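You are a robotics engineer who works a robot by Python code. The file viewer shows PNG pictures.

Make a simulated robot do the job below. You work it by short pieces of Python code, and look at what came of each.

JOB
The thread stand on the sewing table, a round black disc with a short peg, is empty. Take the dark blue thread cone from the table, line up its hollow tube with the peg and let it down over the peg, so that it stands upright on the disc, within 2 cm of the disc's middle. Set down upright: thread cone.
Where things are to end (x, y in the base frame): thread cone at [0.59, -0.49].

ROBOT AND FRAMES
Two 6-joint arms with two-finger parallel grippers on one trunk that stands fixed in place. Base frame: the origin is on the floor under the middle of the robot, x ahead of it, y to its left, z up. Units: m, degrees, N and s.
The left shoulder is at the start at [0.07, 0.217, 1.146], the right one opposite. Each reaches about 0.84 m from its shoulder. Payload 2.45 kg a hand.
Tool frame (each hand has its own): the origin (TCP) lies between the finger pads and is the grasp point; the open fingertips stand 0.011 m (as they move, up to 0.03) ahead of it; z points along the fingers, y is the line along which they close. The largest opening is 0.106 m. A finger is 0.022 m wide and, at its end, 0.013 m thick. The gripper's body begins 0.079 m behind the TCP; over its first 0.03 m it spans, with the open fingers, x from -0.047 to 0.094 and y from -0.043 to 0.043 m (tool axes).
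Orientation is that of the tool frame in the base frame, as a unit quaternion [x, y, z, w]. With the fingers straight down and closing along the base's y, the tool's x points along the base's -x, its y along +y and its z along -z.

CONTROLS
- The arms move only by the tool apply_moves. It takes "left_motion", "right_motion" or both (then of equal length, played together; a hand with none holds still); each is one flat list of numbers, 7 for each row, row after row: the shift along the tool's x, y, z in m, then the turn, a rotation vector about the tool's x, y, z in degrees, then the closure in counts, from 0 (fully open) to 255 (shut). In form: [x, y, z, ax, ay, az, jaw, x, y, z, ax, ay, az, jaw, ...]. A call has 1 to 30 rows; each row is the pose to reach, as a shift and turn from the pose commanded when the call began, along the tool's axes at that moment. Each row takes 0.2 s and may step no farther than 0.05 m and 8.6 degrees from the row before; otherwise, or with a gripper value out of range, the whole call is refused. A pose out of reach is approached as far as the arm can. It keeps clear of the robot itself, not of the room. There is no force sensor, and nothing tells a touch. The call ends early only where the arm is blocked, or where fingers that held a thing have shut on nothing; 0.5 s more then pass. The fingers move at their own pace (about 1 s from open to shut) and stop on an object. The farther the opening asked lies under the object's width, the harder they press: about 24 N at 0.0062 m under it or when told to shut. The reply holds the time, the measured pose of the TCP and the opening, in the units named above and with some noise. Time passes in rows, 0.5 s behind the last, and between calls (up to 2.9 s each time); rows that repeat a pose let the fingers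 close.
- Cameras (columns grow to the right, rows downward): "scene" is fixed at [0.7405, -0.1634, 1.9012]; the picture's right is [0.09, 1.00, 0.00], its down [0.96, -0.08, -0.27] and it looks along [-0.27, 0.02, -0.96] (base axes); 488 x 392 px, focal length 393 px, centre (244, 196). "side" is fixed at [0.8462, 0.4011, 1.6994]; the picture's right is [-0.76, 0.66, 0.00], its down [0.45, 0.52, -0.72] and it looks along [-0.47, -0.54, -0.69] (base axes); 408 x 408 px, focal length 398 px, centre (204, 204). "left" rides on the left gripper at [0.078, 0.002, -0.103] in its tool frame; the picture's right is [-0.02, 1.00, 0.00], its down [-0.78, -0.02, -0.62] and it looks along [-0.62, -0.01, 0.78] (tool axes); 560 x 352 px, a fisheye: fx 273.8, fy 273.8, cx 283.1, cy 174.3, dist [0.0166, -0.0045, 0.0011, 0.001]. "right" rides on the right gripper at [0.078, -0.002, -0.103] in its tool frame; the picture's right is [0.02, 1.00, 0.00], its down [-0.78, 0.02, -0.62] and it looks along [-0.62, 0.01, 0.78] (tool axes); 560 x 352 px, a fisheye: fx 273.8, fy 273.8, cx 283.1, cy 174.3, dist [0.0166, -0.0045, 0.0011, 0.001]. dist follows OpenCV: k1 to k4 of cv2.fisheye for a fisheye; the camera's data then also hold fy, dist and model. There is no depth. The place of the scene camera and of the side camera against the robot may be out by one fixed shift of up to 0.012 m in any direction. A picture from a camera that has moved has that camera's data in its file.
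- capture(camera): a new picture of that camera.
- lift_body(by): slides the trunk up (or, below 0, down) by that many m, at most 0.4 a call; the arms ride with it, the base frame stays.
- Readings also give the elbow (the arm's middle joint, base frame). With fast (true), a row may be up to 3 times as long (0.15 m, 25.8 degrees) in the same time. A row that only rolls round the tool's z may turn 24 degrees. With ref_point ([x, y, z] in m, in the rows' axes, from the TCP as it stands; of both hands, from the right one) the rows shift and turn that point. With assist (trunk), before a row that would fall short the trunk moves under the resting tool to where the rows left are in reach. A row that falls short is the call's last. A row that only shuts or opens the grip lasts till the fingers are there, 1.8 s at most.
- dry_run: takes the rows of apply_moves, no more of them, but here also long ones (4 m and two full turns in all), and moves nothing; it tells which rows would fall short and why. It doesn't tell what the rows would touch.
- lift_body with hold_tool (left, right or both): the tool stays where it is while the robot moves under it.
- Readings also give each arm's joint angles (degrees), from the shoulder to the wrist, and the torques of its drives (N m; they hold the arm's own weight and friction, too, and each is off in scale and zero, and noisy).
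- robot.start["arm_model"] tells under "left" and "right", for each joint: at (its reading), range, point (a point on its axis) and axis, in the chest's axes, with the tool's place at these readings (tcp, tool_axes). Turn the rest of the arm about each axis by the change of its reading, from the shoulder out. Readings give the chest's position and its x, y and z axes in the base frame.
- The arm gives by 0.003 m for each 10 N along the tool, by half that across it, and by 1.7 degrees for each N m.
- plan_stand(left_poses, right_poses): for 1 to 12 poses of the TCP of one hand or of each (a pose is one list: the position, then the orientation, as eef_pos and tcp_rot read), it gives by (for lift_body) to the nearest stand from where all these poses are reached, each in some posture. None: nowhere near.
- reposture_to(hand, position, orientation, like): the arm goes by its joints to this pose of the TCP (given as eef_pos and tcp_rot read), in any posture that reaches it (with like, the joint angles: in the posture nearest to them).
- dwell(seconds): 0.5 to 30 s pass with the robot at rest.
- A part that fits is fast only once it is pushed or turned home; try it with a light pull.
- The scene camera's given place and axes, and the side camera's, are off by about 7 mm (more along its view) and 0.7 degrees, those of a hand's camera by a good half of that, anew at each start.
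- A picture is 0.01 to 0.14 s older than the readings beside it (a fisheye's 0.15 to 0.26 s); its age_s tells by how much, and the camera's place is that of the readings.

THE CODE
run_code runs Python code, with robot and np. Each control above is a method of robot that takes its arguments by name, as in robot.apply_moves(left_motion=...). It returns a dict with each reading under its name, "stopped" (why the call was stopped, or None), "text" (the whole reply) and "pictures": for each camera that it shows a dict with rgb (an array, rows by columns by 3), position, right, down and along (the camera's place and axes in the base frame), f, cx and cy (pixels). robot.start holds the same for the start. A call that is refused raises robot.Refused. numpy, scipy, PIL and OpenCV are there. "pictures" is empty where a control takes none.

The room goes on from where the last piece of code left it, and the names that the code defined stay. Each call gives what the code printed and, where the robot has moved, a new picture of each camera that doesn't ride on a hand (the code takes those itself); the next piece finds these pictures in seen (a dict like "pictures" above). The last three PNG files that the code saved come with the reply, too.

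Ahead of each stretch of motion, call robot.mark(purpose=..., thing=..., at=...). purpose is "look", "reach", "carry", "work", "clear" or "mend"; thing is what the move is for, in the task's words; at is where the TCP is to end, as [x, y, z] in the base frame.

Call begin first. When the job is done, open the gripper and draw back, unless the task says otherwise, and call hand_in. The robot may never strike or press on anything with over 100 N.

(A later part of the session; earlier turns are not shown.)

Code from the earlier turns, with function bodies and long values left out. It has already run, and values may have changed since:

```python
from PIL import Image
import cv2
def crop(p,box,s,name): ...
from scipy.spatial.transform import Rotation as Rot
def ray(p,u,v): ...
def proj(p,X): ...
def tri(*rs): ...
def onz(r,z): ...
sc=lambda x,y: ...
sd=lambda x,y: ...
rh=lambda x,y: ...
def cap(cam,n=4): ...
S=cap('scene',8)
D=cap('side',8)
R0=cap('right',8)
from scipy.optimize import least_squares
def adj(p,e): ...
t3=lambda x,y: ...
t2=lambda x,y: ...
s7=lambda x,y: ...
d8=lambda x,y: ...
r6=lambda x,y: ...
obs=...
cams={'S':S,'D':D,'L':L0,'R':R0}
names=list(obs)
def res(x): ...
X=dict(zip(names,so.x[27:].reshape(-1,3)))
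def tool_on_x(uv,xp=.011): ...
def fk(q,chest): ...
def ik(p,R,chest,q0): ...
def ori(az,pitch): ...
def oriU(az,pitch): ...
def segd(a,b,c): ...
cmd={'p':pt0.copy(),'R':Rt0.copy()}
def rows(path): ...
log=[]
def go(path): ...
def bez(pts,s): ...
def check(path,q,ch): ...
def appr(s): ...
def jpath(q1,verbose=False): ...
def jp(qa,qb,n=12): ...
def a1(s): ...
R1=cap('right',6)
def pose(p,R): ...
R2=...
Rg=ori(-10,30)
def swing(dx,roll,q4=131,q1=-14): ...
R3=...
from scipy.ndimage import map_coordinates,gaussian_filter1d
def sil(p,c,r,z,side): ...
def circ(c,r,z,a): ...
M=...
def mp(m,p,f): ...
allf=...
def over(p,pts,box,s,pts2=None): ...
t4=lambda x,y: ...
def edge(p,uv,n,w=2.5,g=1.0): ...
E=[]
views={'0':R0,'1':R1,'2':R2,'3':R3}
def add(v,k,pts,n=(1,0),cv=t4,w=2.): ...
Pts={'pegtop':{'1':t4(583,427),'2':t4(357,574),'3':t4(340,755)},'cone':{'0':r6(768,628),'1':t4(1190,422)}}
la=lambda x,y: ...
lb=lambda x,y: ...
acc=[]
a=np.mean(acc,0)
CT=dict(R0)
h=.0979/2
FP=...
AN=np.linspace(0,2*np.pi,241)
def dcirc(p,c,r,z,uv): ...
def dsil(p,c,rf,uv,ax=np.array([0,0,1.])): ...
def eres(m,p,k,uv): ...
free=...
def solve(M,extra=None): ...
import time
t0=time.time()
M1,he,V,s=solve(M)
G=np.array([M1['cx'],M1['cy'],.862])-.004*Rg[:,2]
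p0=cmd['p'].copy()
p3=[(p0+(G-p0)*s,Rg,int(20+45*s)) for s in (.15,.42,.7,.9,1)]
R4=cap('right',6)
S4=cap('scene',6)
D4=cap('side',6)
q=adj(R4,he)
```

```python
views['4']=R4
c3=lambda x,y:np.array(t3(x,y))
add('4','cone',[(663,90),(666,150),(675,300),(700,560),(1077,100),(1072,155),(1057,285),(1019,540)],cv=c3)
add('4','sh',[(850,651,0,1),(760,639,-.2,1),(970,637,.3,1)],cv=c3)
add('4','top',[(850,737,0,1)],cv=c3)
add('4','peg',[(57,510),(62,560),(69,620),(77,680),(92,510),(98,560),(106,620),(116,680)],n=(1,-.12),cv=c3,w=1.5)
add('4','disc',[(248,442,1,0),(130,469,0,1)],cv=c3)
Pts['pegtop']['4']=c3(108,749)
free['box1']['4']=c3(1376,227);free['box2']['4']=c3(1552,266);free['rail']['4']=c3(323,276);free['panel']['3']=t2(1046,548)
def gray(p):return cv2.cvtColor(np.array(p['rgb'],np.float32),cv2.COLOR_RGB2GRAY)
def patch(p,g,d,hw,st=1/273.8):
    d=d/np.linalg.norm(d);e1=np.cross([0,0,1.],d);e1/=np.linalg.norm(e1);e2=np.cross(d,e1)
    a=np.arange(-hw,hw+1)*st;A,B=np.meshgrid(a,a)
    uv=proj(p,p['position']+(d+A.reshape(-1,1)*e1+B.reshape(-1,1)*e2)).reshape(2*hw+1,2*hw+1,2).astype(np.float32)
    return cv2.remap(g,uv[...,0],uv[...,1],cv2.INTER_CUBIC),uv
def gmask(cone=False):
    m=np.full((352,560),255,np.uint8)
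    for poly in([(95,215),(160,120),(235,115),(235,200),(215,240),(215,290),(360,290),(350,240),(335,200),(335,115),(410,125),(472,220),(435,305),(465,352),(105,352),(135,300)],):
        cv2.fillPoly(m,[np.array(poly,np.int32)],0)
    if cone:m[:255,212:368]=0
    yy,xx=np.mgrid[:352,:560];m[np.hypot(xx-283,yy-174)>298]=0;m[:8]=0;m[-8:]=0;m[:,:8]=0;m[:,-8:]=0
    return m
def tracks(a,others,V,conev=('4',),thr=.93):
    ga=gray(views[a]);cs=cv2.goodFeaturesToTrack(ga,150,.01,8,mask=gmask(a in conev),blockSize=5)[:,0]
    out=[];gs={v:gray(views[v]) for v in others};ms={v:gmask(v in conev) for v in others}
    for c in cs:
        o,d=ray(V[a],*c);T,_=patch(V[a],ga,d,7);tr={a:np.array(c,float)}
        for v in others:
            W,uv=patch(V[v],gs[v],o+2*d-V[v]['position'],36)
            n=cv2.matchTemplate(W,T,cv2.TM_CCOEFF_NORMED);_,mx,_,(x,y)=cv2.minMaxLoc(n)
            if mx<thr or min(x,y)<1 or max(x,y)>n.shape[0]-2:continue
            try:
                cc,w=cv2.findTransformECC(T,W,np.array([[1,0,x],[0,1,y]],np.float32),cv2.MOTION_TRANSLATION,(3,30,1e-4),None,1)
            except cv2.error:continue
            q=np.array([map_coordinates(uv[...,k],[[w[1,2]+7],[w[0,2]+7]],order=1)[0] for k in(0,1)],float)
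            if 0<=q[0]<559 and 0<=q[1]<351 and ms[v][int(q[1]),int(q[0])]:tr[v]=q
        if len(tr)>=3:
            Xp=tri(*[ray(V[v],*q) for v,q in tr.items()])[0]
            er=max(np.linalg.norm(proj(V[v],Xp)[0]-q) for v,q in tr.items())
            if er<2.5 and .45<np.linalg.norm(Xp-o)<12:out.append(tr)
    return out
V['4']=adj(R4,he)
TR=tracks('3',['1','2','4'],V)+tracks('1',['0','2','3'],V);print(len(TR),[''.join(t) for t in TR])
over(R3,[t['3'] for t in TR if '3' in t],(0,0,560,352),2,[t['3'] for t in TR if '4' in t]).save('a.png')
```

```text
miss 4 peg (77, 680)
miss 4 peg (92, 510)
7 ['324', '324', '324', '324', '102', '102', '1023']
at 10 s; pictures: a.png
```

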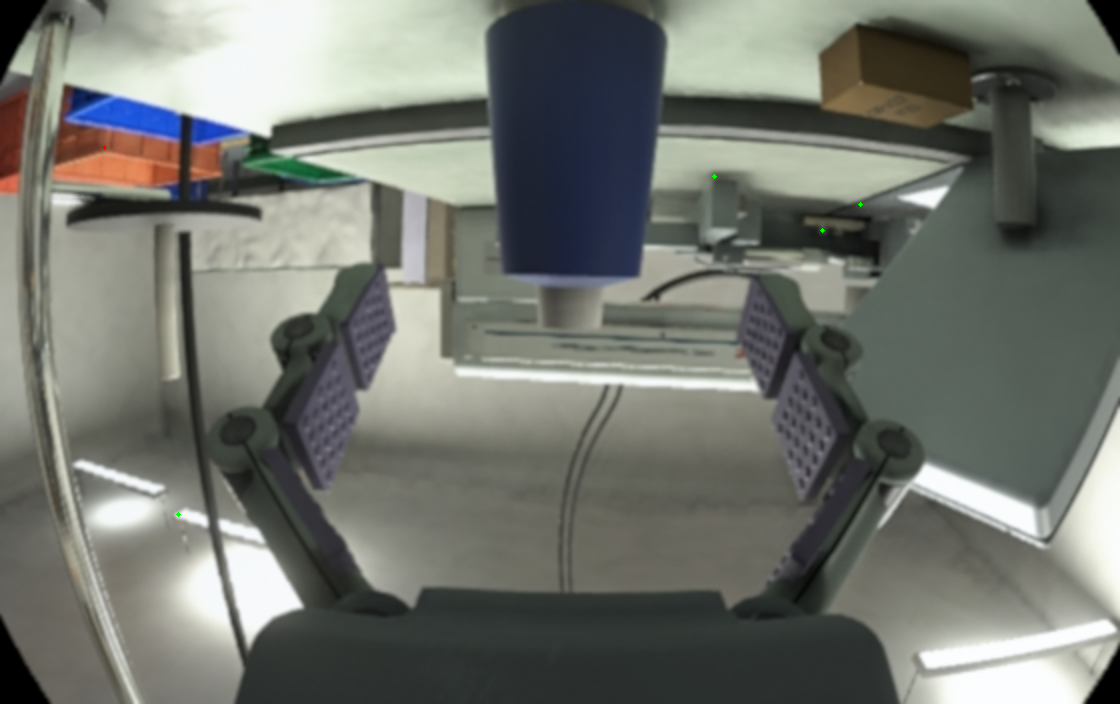

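```python
free['clothL']={'1':t2(91,460),'2':t4(341,648),'4':c3(273,414)}
free['card']={'1':t2(54,400),'2':t4(256,549),'4':c3(206,342)}
free['light']={'2':t2(140,541),'3':t2(163,490),'4':c3(238,744)}
for i,t in enumerate(TR):free['t%d'%i]=t
E[:]=[e for e in E if not((e[0],e[1]) in(('1','peg'),('3','peg'),('3','disc')) and e[2].round(0).tolist() in([147,93],[89,124]))]
M2,he,V,s=solve(M1)
print([(v,k,round(float(e)*.5,1)) for (v,k,uv),e in zip(E,s.fun) if k in('peg','cone')])
```

```text
cost 89.12094128350357 320
cx=0.6272(1.6), cy=-0.3090(0.5), r80=0.0354(0.2), r88=0.0270(0.2), rt=0.0120(0.3), zt=0.9060(1.3), zs=0.8863(1.2), px=0.5918(1.5), py=-0.4892(0.8), pr=0.0052(0.1), pz=0.9314(1.4), dr=0.0473(0.3), dz=0.8610(1.3), rx=0.5217(1.5), ry=-0.4890(0.7), rr=0.0068(0.1), xw=0.0103(0.1), z1=0.0101(2.1), z2=-0.0158(2.0), z3=-0.0222(2.0), z4=-0.0468(2.0), h2=0.0495(0.3), h3=0.0499(0.4), k1y=0.0598(0.5), k1z=-0.0199(2.1), k2y=0.0604(0.5), k2z=-0.0510(2.0), bx=0.0075(4.1), by=0.0215(1.2)
he [-0.001   0.0022 -0.0057 -0.0018  0.0057 -0.0044] [0.0003 0.0014 0.0016 0.0027 0.0022 0.0011]
[[-0.0001  0.0002 -0.     -0.0038 -0.0012  0.0002]
 [ 0.0006  0.0002  0.0001 -0.0043  0.0011  0.0009]
 [ 0.     -0.0011 -0.0002  0.0005 -0.0034 -0.0001]
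 [-0.0003 -0.      0.001   0.0052  0.0046  0.0002]
 [-0.0001  0.0002 -0.002   0.0006 -0.0006  0.0005]]
{'box1': array([ 0.645, -0.207,  0.809]), 'box2': array([ 0.666, -0.144,  0.805]), 'rail': array([ 0.738, -0.547,  0.796]), 'crate': array([ 1.479, -1.256,  0.617]), 'panel': array([ 0.553, -0.14 ,  0.962]), 'clothL': array([ 3.541, -3.783,  0.866]), 'card': array([ 3.494, -4.346,  0.453]), 'light': array([ 2.798, -3.423,  2.33 ]), 't0': array([ 2.623, -3.06 ,  2.374]), 't1': array([ 1.032, -0.082,  0.827]), 't2': array([ 0.886, -0.225,  0.8  ]), 't3': array([ 0.986, -0.056,  0.8  ]), 't4': array([ 2.451, -2.992,  0.379]), 't5': array([ 4.215, -5.239,  0.158]), 't6': array([ 1.745, -2.315,  0.365])}
[('3', 'tube', [270.0, 152.0], -2.4), ('2', 'tube', [299.0, 98.0], 2.4), ('3', 'disc', [33.0, 110.0], 4.4), ('3', 'disc', [130.0, 108.0], 3.7), ('1', 'rod', [104.0, 84.0], 2.5), ('2', 'rod', [40.0, 37.0], -3.3), ('4', 'disc', [82.0, 147.0], -5.3)]
[('1', 'cone', -0.1), ('1', 'cone', -0.1), ('1', 'cone', -0.2), ('1', 'cone', -0.1), ('1', 'cone', -0.0), ('1', 'cone', -0.0), ('2', 'cone', -0.2), ('2', 'cone', 0.1), ('2', 'cone', 0.2), ('2', 'cone', 0.2), ('2', 'cone', 0.2), ('2', 'cone', -0.1), ('2', 'cone', 0.1), ('2', 'cone', -0.2), ('2', 'cone', -0.1), ('2', 'cone', -0.4), ('3', 'cone', -0.0), ('3', 'cone', -0.0), ('3', 'cone', -0.1), ('3', 'cone', 0.1), ('3', 'cone', -0.6), ('3', 'cone', -0.3), ('3', 'cone', -0.1), ('3', 'cone', -0.1), ('3', 'cone', -0.1), ('3', 'cone', -0.0), ('0', 'cone', -0.3), ('0', 'cone', -0.4), ('0', 'cone', -0.1), ('0', 'cone', -0.5), ('1', 'peg', 0.0), ('1', 'peg', -0.1), ('2', 'peg', 0.1), ('2', 'peg', -0.0), ('2', 'peg', 0.3), ('2', 'peg', -0.2), ('2', 'peg', -0.2), ('2', 'peg', 0.2), ('2', 'peg', 0.2), ('3', 'peg', -0.1), ('3', 'peg', 0.0), ('3',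 'peg', -0.1), ('3', 'peg', 0.1), ('3', 'peg', -0.0), ('4', 'cone', 0.1), ('4', 'cone', 0.1), ('4', 'cone', 0.2), ('4', 'cone', 0.4), ('4', 'cone', 0.1), ('4', 'cone', 0.0), ('4', 'cone', 0.2), ('4', 'cone', 0.4), ('4', 'peg', -0.4), ('4', 'peg', -0.2), ('4', 'peg', -0.1), ('4', 'peg', 0.2), ('4', 'peg', 0.0), ('4', 'peg', 0.3)]
at 10 s; pictures: none, as the robot has not moved
```

```python
Gc=G+.001*Rg[:,1]
robot.mark(purpose='reach',thing='dark blue thread cone',at=[float(v) for v in Gc])
r=go([(Gc,Rg,85),(Gc,Rg,255)])
R5=cap('right',6);S5=cap('scene',4)
mid=np.array([.617,-.378,1.018])
p4=[(bez([Gc,Gc+[0,0,.09],[.622,-.335,1.0],mid],s),ori(-10-47*s**2,30),255) for s in (.04,.13,.26,.4,.54,.66,.77,.87,.95,1)]
t=robot.dry_run(right_motion=rows(p4))['text'];print(t)
if .053<r['right_finger_gap']<.065 and t.startswith('every'):
    robot.mark(purpose='carry',thing='dark blue thread cone',at=[.592,-.485,.95])
    r=go(p4)
    R6=cap('right',8);S6=cap('scene',6);D6=cap('side',6)
    q=adj(R6,he)
    over(R6,proj(q,[mp(M2,q,f) for f in allf if f[0] in('peg','rod','disc','ptop')]),(0,0,560,352),3).save('c.png')
    crop(D6,(40,130,190,270),7,'b.png')
crop(R5,(0,0,560,352),2,'a.png')
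```

```text
stopped None t 11.9 pos [0.6211, -0.3088, 0.8649] err [-0.0014 -0.001   0.0009] rot err [-0.17  0.04 -0.03] gap 0.0608
[6.3, 15.7, 0.0, 109.3, 1.0, -56.8, 16.9] [11.94, 3.91, -0.53, 8.04, -0.18, 1.31, -0.04] [0.1324, -0.2972, 0.8633] [0.0022, 0.0, 1.1452] []
every row is in reach
stopped stopped in row 8 (right hand): the held thing left the tool; the commanded pose is now the measured one t 13.9 pos [0.6187, -0.3571, 1.0082] err [ 0.0017  0.0209 -0.0098] rot err [ 0.31 -0.11 14.69] gap 0.0075
[28.6, 4.2, 0.0, 109.1, -31.5, -87.2, 28.5] [15.23, 1.93, -0.48, 6.45, -0.68, 1.23, 0.0] [0.2381, -0.2388, 0.8999] [0.004, 0.0003, 1.1462] []
at 14 s; pictures: scene, side, c.png, b.png, a.png
```

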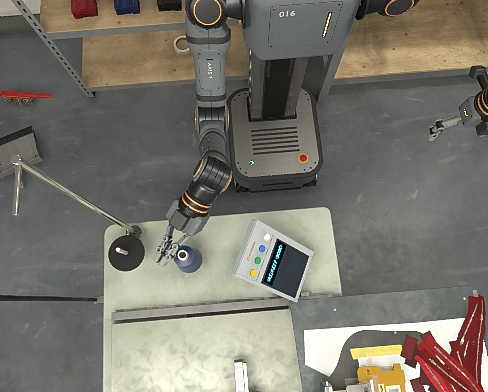

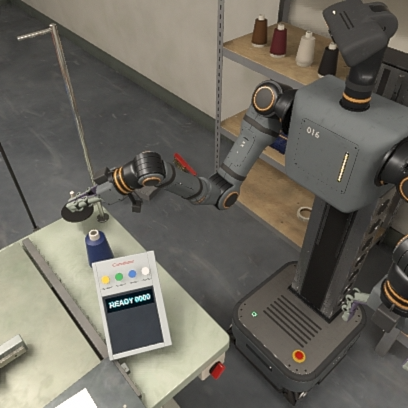

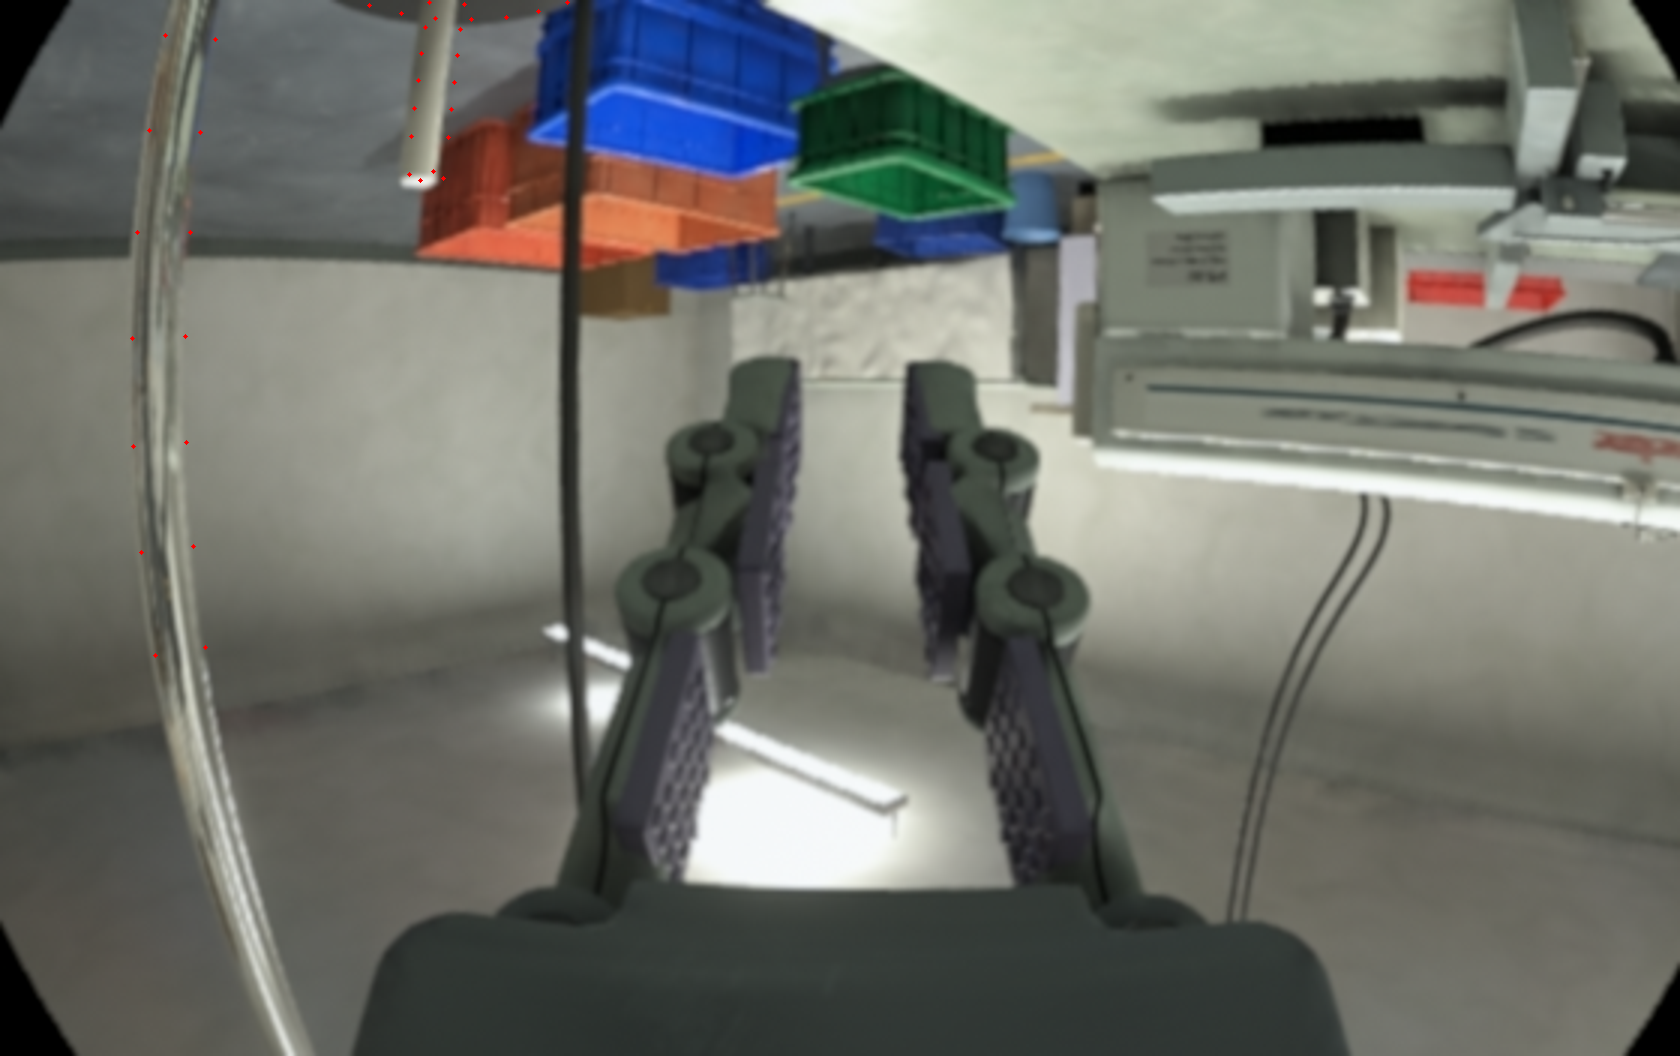

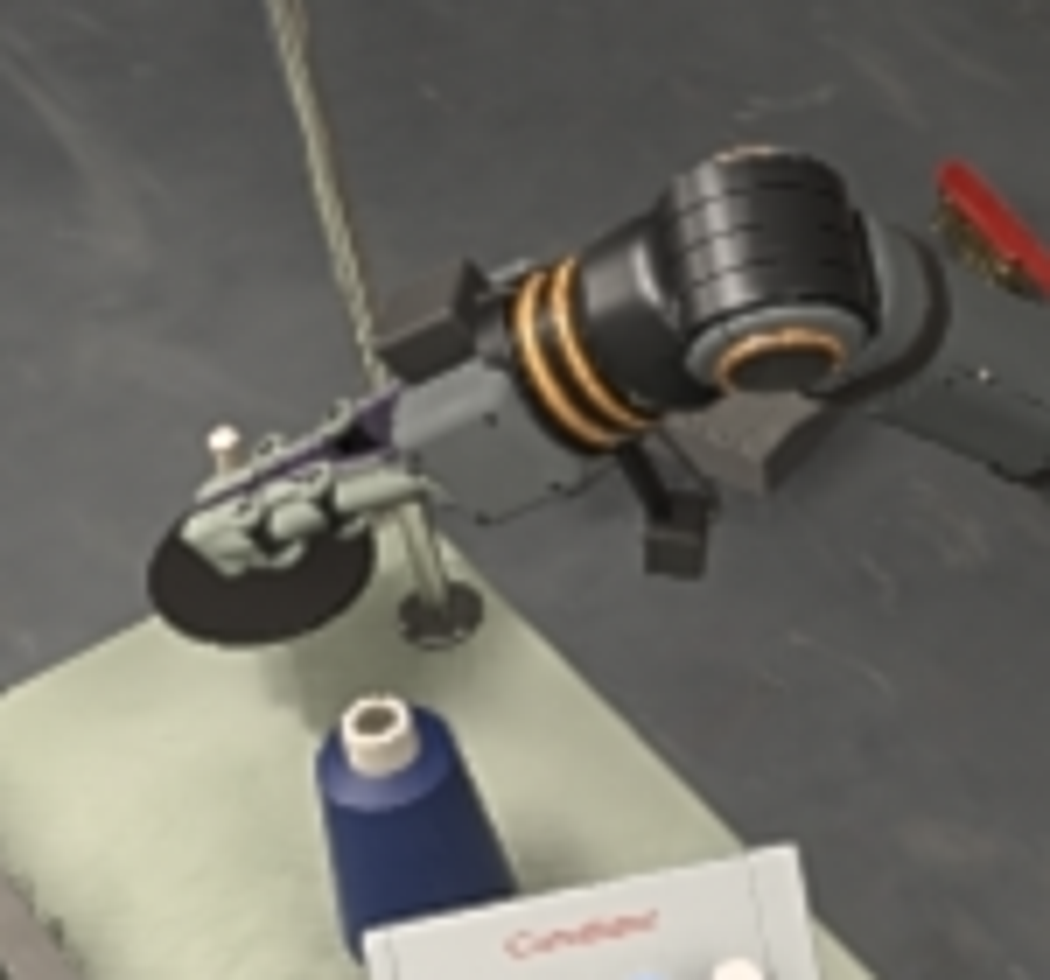

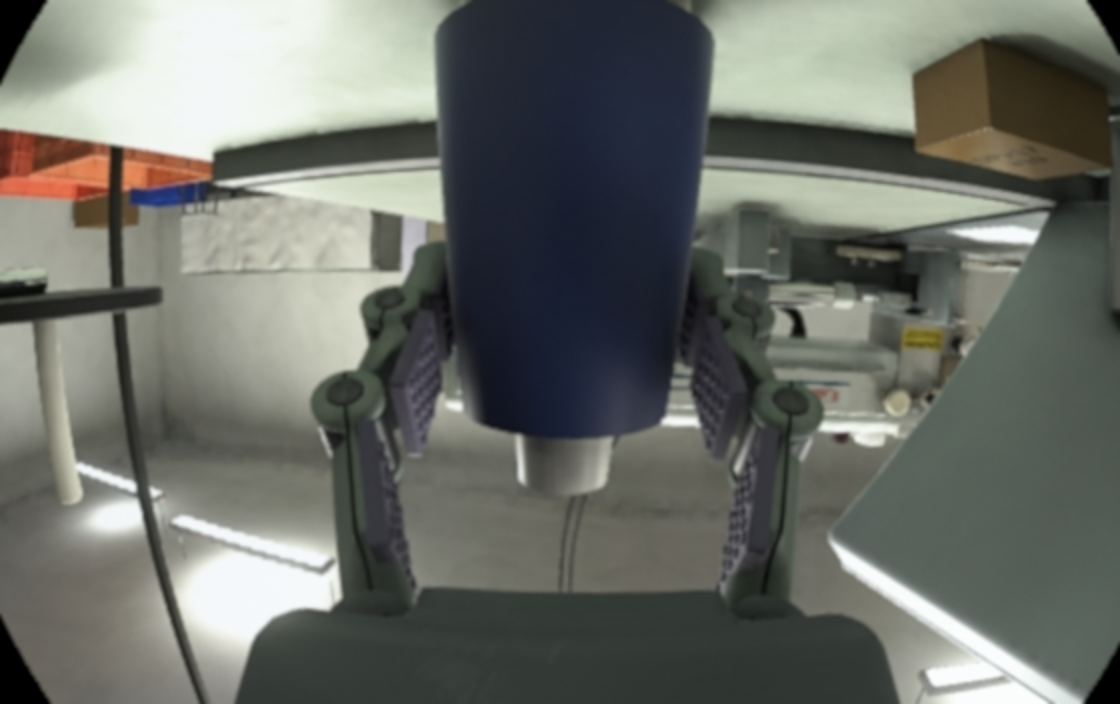

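```python
print(log[-1]['text'])
ct=adj(CT,he)
def onx(uv,xp):
    o,d=ray(ct,*uv);return (o+d*(xp-o[0])/d[0]).round(4)
for nm,pts in(('R4',[c3(441,607),c3(518,462),c3(1258,625),c3(1184,480),c3(636,377)]),('R5',[t2(345,392),t2(388,299),t2(791,401),t2(748,308)]),('R6',[c3(673,579),c3(710,440),c3(1035,587),c3(998,446),c3(798,359)])):
    print(nm,[onx(q,.012).tolist() for q in pts])
for row in (25,50,100,150,185):
    print(row,[[None if (e_:=edge(p,np.array([u,row]),(1,0),4)) is None else round(e_[0],2) for u in (220+row*.06,360-row*.1)] for p in(R4,R5)])
a=np.concatenate([np.array(R4['rgb'])[:300,120:450],np.array(R5['rgb'])[:300,120:450]],1)
Image.fromarray(np.uint8(255*(a/255)**.7)).resize((1650,750),Image.BICUBIC).save('a.png')
a=np.concatenate([np.array(p['rgb'])[220:290,160:230] for p in(S4,S5,S6)],1)
Image.fromarray(np.uint8(a)).resize((210*8,70*8),Image.BICUBIC).save('b.png')
```

```text
t: 13.9
left_eef_pos: [0.4025, 0.3378, 1.0463]
left_tcp_rot: [0.0, 1.0, 0.0, -0.001]
left_finger_gap: 0.106
left_joint angles: [-0.6, 135.7, 0.0, 118.1, 131.8, -69.7, 20.5]
left_joint torques: [8.88, 6.44, -0.98, -4.58, -0.08, -0.22, 0.0]
left_elbow: [0.1029, 0.4274, 1.359]
right_eef_pos: [0.6187, -0.3571, 1.0082]
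right_tcp_rot: [0.314, 0.808, -0.178, 0.466]
right_finger_gap: 0.0075
right_joint angles: [28.6, 4.2, 0.0, 109.1, -31.5, -87.2, 28.5]
right_joint torques: [15.23, 1.93, -0.48, 6.45, -0.68, 1.23, 0.0]
right_elbow: [0.2381, -0.2388, 0.8999]
right joints allow a turn about the tool's z of: [140.0, -200.0]
trunk travel left (down, up): [-0.619, 0.321]
chest position: [0.004, 0.0003, 1.1462]
chest axes: [[1.0, -0.0001, -0.0028], [0.0001, 1.0, -0.0007], [0.0028, 0.0007, 1.0]]
stopped in row 8 (right hand): the held thing left the tool; the commanded pose is now the measured one
R4 [[0.012, -0.0513, -0.0435], [0.012, -0.0511, -0.0119], [0.012, 0.0507, -0.0438], [0.012, 0.0506, -0.0126], [0.012, -0.038, 0.0147]]
R5 [[0.012, -0.042, -0.0394], [0.012, -0.0417, -0.0081], [0.012, 0.0419, -0.0395], [0.012, 0.0414, -0.0084]]
R6 [[0.012, -0.0224, -0.0368], [0.012, -0.022, -0.0054], [0.012, 0.0221, -0.0369], [0.012, 0.022, -0.0052], [0.012, -0.01, 0.0219]]
25 [[np.float64(220.5), np.float64(358.4)], [None, np.float64(356.4)]]
50 [[np.float64(221.5), np.float64(356.2)], [None, np.float64(354.1)]]
100 [[np.float64(224.5), np.float64(350.5)], [None, np.float64(348.4)]]
150 [[np.float64(228.8), np.float64(343.2)], [None, np.float64(342.7)]]
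185 [[np.float64(232.2), np.float64(338.5)], [np.float64(227.8), None]]
at 14 s; pictures: a.png, b.png
```

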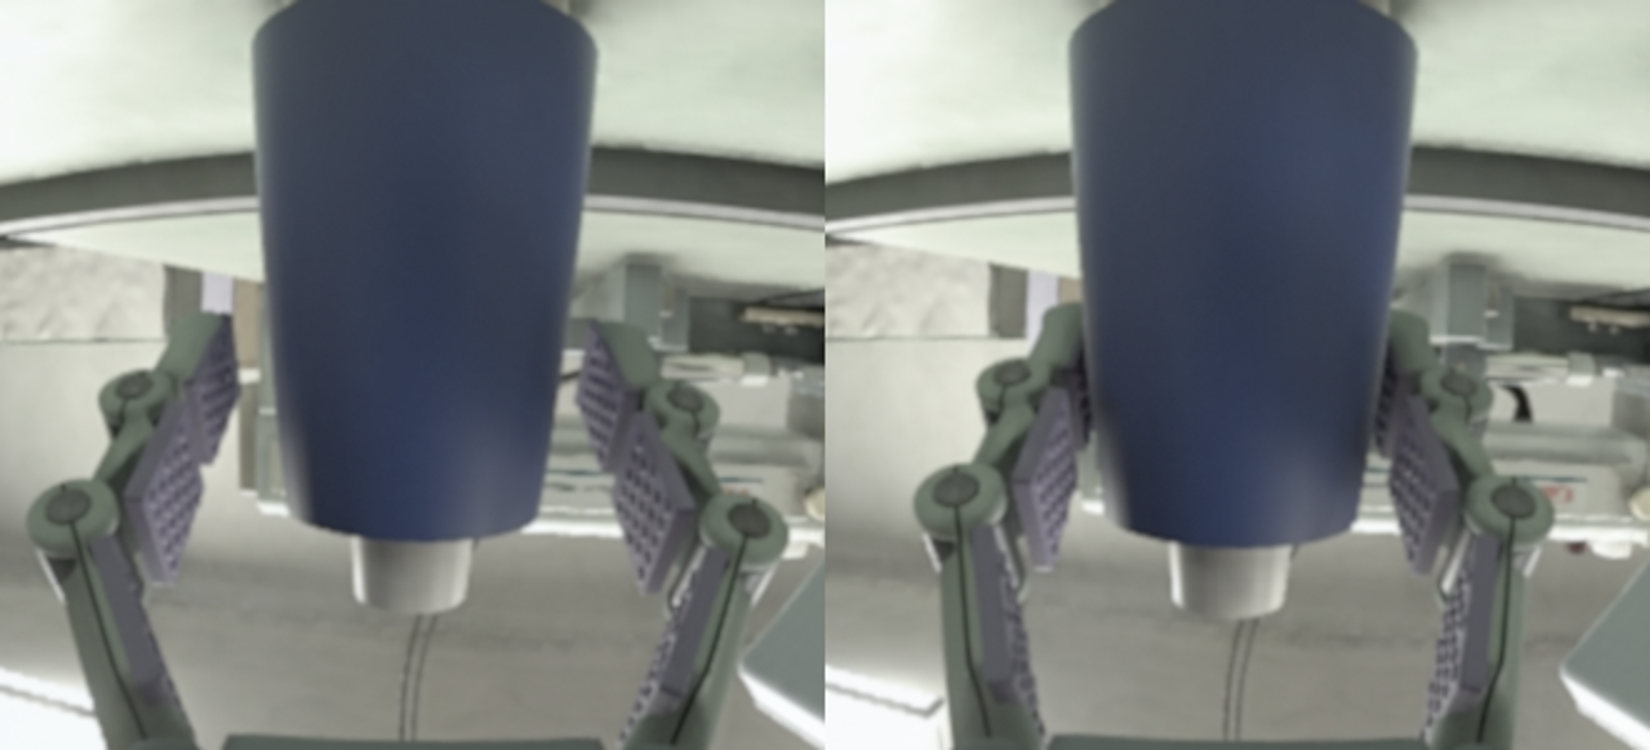

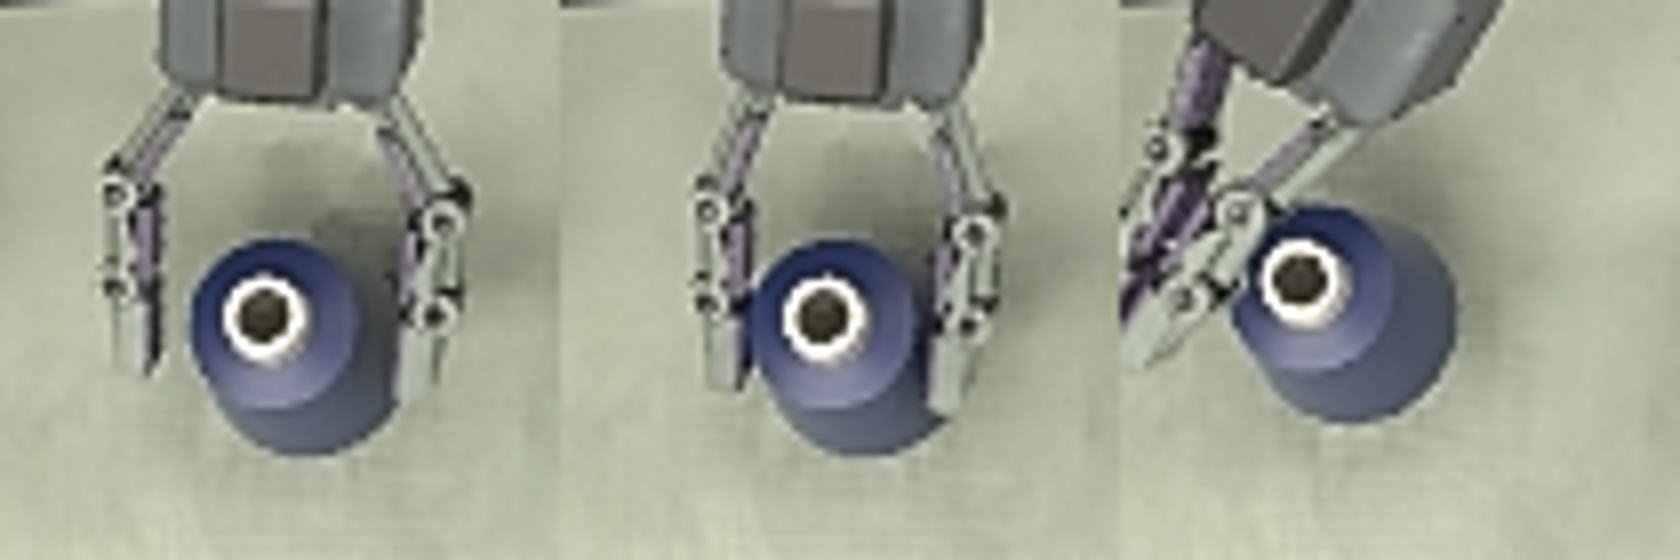

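```python
R7=cap('right',8);S7=cap('scene',8);D7=cap('side',8)
print({k:v for k,v in R6.items() if k in('position','along','right')});print({k:v for k,v in R7.items() if k in('position','along','right')})
crop(S7,(90,200,240,310),7,'a.png');crop(D7,(40,170,150,290),8,'b.png');crop(R7,(0,0,560,352),3,'c.png')
```

```text
{'position': array([ 0.5231, -0.2738,  0.9929]), 'right': array([ 0.6655,  0.7464, -0.0131]), 'along': array([ 0.7399, -0.6571,  0.1438])}
{'position': array([ 0.5231, -0.2738,  0.9929]), 'right': array([ 0.6655,  0.7464, -0.0131]), 'along': array([ 0.7399, -0.6571,  0.1438])}
at 14 s; pictures: a.png, b.png, c.png
```

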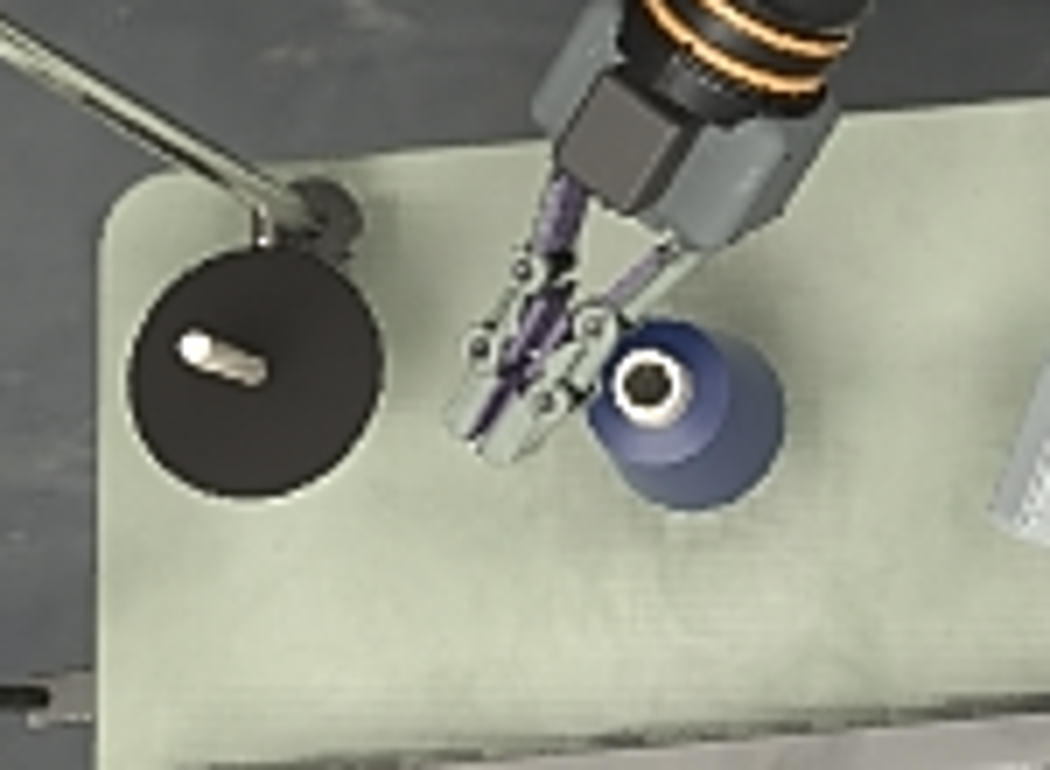

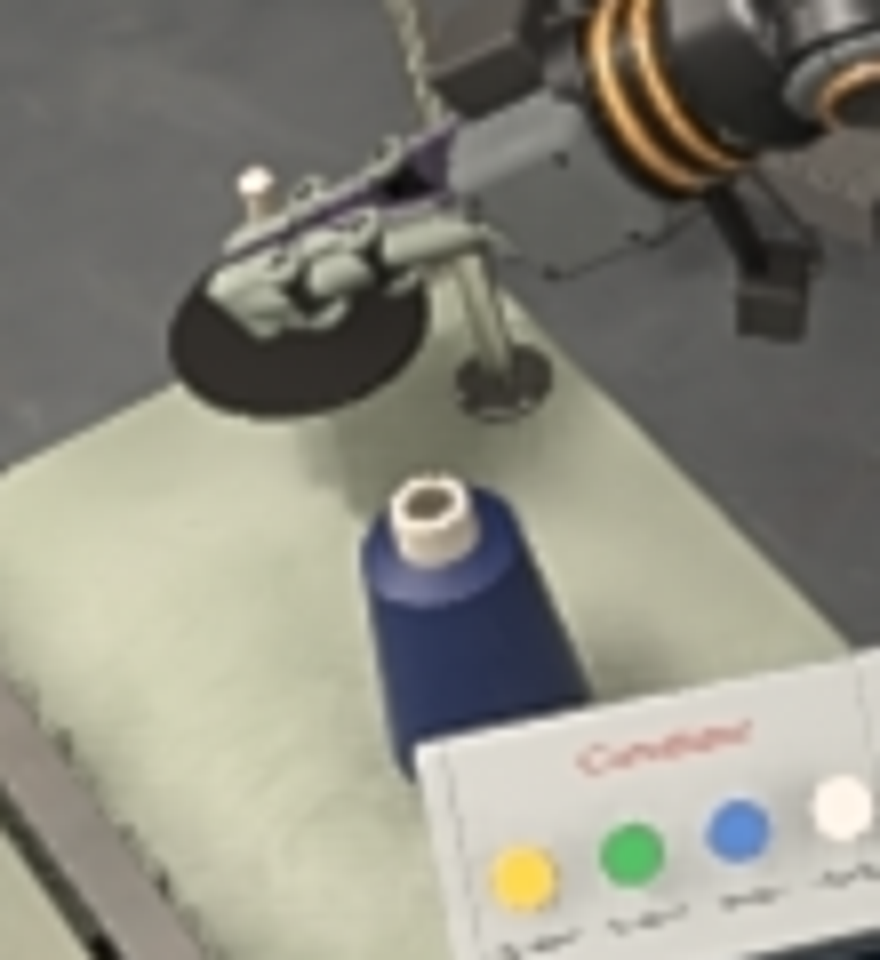

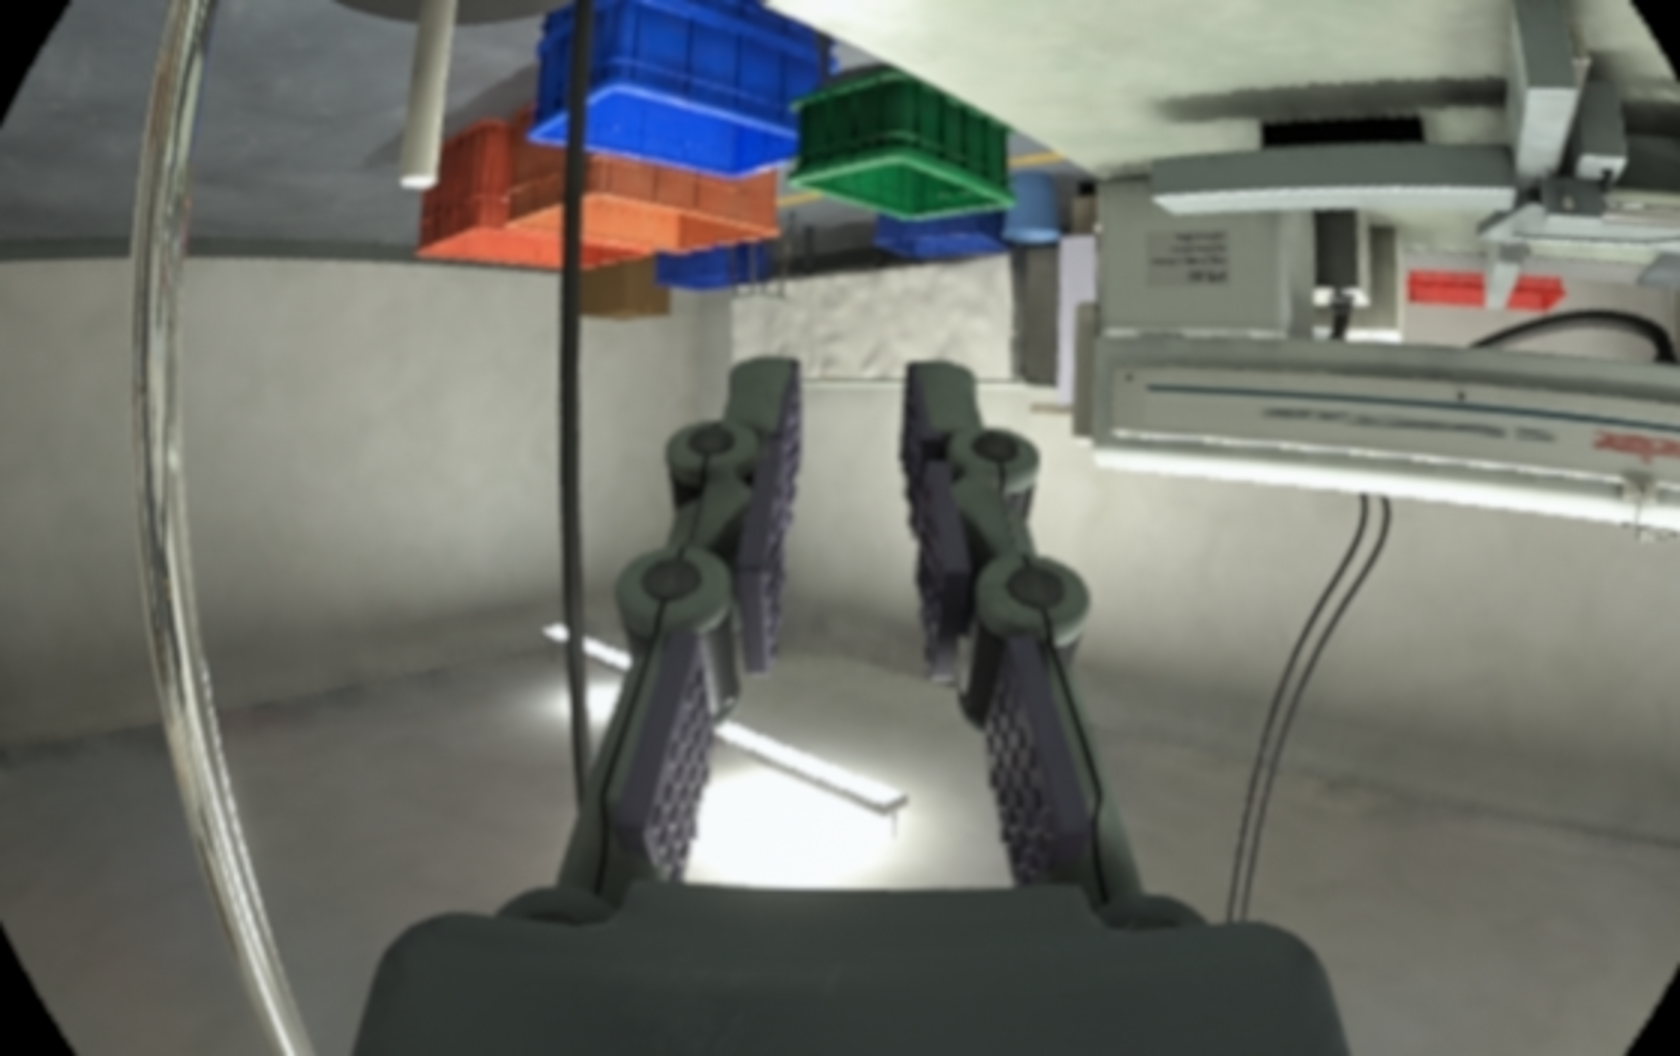

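```python
views['6']=R7
add('6','peg',[(419,10),(412,60),(407,110),(403,160),(457,10),(449,60),(439,150)],n=(1,.1),cv=c3,w=1.5)
add('6','rod',[(158,40),(143,130),(134,240),(134,450),(152,660),(210,40),(196,130),(187,240),(181,330),(185,520),(200,650)],cv=c3,w=1.6)
add('6','disc',[(480,23),(390,19)],n=(0,1),cv=c3)
Pts['pegtop']['6']=c3(418,182)
free['card']['6']=c3(670,314);free['light']['6']=c3(662,684);del free['light']['6']
free['crate']['6']=c3(787,182)
E[:]=[e for e in E if not(e[1]=='disc' and e[2].round(0).tolist() in([33,110],[130,108],[82,147]))]
M3,he,V,s=solve(M2)
def blob(p,uv,dark,rad=2.6):
    g=cv2.resize(gray(p),None,fx=8,fy=8,interpolation=cv2.INTER_CUBIC);c=(np.array(uv)+.5)*8-.5
    for i in range(10):
        x0,y0=np.round(c).astype(int);yy,xx=np.mgrid[y0-40:y0+41,x0-40:x0+41];w=g[y0-40:y0+41,x0-40:x0+41];m=np.hypot(xx-c[0],yy-c[1])<rad*8
        th=(w[m].max()+w[m].min())/2;k=m&((w<th) if dark else (w>th));c=np.array([xx[k].mean(),yy[k].mean()])
    return (c+.5)/8-.5
obs['cone']={'S':blob(S,s7(720,417),1,4),'D':blob(D,d8(432,568),1,3.3)}
known={'cone':[M3['cx'],M3['cy'],M3['zt']],'pegtop':[M3['px'],M3['py'],M3['pz']],'disc':[M3['px'],M3['py'],M3['dz']-.002]}
def res2(x):
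    e=x[:12].reshape(2,6);X=dict(zip(names,x[12:].reshape(-1,3)));C={c:adj(cams[c],e[i]) for i,c in enumerate('SD')}
    o=[(e/[.008,.008,.01,.01,.01,.01]).ravel()]
    for n in names:
        for c in 'SD':o.append((proj(C[c],X[n])[0]-obs[n][c])/(.2 if n in('cone','pegtop') else .5))
    for n,k in known.items():o.append((X[n]-k)/.0005)
    for n in('rodtop','rodbase'):o.append((X[n][:2]-[M3['rx'],M3['ry']])/.0005)
    o.append((X['ftipR']-[.326,-.4976+.059,1.2104-.008])/.003);o.append((X['ftipL']-[.4021,.3365-.059,1.048-.008])/.003)
    return np.concatenate(o)
s2=least_squares(res2,np.r_[np.zeros(12),np.array([X[n] for n in names]).ravel()],x_scale=.01)
C2={c:adj(cams[c],s2.x[6*i:6*i+6]) for i,c in enumerate('SD')};print(s2.cost,s2.x[:12].round(4))
for n in known:print(n,tri(*[ray(C2[c],*obs[n][c]) for c in 'SD']))
a=blob(S7,s7(647,385),1,4);b=blob(D7,d8(429,503),1,3.3)
print('new',tri(ray(C2['S'],*a),ray(C2['D'],*b)),onz(ray(C2['S'],*a),M3['zt']),onz(ray(C2['D'],*b),M3['zt']))
```

```text
miss 6 rod (152, 660)
miss 6 rod (196, 130)
miss 6 rod (181, 330)
cost 84.32249948237063 346
cx=0.6251(1.2), cy=-0.3089(0.5), r80=0.0357(0.2), r88=0.0272(0.2), rt=0.0120(0.3), zt=0.9078(1.1), zs=0.8881(1.0), px=0.5891(1.1), py=-0.4892(0.7), pr=0.0052(0.1), pz=0.9331(1.1), dr=0.0472(0.3), dz=0.8628(1.1), rx=0.5191(1.2), ry=-0.4891(0.6), rr=0.0068(0.1), xw=0.0103(0.1), z1=0.0072(1.8), z2=-0.0189(1.7), z3=-0.0253(1.7), z4=-0.0499(1.7), h2=0.0496(0.3), h3=0.0499(0.4), k1y=0.0599(0.5), k1z=-0.0230(1.8), k2y=0.0604(0.5), k2z=-0.0542(1.7), bx=0.0008(3.3), by=0.0234(1.1)
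he [-0.0009  0.0044 -0.0083  0.0003  0.0054 -0.0037] [0.0003 0.0012 0.0013 0.0021 0.0023 0.0011]
[[-0.0001  0.0001 -0.     -0.0011 -0.0008  0.0002]
 [ 0.0006  0.0002 -0.0001 -0.0032  0.0009  0.0017]
 [-0.     -0.0008 -0.0001  0.0005 -0.0044 -0.0003]
 [-0.0004  0.0001  0.0014  0.0044  0.0033 -0.0001]
 [-0.0003  0.0003 -0.0017  0.0004 -0.0018  0.0002]
 [ 0.0005 -0.0003 -0.0001 -0.0002  0.0013  0.0028]]
{'box1': array([ 0.643, -0.206,  0.81 ]), 'box2': array([ 0.664, -0.144,  0.807]), 'rail': array([ 0.735, -0.547,  0.797]), 'crate': array([ 1.458, -1.243,  0.621]), 'panel': array([ 0.551, -0.139,  0.964]), 'clothL': array([ 3.482, -3.729,  0.859]), 'card': array([ 3.434, -4.282,  0.452]), 'light': array([ 2.791, -3.425,  2.323]), 't0': array([ 2.619, -3.065,  2.37 ]), 't1': array([ 1.03 , -0.083,  0.828]), 't2': array([ 0.884, -0.226,  0.801]), 't3': array([ 0.984, -0.056,  0.801]), 't4': array([ 2.425, -2.969,  0.379]), 't5': array([ 4.136, -5.155,  0.161]), 't6': array([ 1.73 , -2.304,  0.367])}
[('3', 'tube', [270.0, 152.0], -2.2), ('2', 'tube', [299.0, 98.0], 2.4), ('1', 'rod', [104.0, 84.0], 2.3), ('2', 'rod', [40.0, 37.0], -3.1)]
9.718054148654451 [-0.0066  0.0014  0.0008 -0.0093 -0.0193 -0.0025 -0.0031 -0.0033  0.0017 -0.0042 -0.0059  0.0002]
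cone (array([ 0.6254, -0.3087,  0.908 ]), [0.0001, 0.0001])
pegtop (array([ 0.589 , -0.4896,  0.9326]), [0.0, 0.0])
disc (array([ 0.5888, -0.491 ,  0.8594]), [0.0007, 0.0007])
new (array([ 0.612 , -0.3345,  0.9081]), [0.0002, 0.0002]) [ 0.6121 -0.3345  0.9078] [ 0.6118 -0.3347  0.9078]
at 14 s; pictures: none, as the robot has not moved
```

```python
r=log[-1]
cmd['p']=np.array(r['right_eef_pos']);cmd['R']=Rot.from_quat(r['right_tcp_rot']).as_matrix()
def tcp_from_cam(p):
    A=np.stack([p['right'],p['down'],p['along']],1);B=np.stack([CT['right'],CT['down'],CT['along']],1)
    U,_,Vt=np.linalg.svd(A@B.T);R=U@Vt;return p['position']-R@CT['position'],R
Rg=ori(-28,30);G=np.array([.6128,-.3345,.857])-.004*Rg[:,2]
p0=cmd['p'].copy()
ss=[.03,.08,.16,.27,.4,.54,.68,.81,.92,.98,1];js=[190,130,70,30,25,25,25,30,45,55,55]
p5=[(bez([p0,G+[0,0,.125],G+[0,0,.07],G],s),ori(-28-14.3*max(0,1-s/.6)**1.5,30),j) for s,j in zip(ss,js)]
for p,R,j in p5:print(p.round(3),j)
t=robot.dry_run(right_motion=rows(p5))['text'];print(t)
if t.startswith('every'):
    robot.mark(purpose='mend',thing='dark blue thread cone',at=[float(v) for v in G])
    r=go(p5)
    R8=cap('right',8);S8=cap('scene',6);D8=cap('side',6)
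    print(tcp_from_cam(R8)[0]-cmd['p'])
    crop(R8,(0,0,560,352),3,'c.png');crop(S8,(90,200,240,310),7,'a.png')
```

```text
[ 0.618 -0.355  1.006] 190
[ 0.617 -0.352  1.002] 130
[ 0.615 -0.347  0.994] 70
[ 0.613 -0.342  0.982] 30
[ 0.612 -0.338  0.965] 25
[ 0.611 -0.335  0.945] 25
[ 0.61  -0.334  0.921] 25
[ 0.61  -0.333  0.897] 30
[ 0.61  -0.333  0.876] 45
[ 0.61  -0.333  0.863] 55
[ 0.61  -0.333  0.859] 55
every row is in reach
stopped None t 16.7 pos [0.611, -0.3334, 0.8592] err [ 0.0013 -0.0005  0.0002] rot err [0.02 0.05 0.21] gap 0.0824
[7.6, 7.6, 0.0, 107.9, -21.4, -62.3, 31.3] [11.12, 2.11, -0.55, 7.79, -0.61, 1.22, -0.04] [0.1367, -0.2542, 0.8596] [0.0035, 0.0001, 1.1462] []
[ 0.00240016 -0.00162664 -0.00081861]
at 17 s; pictures: scene, side, c.png, a.png
```

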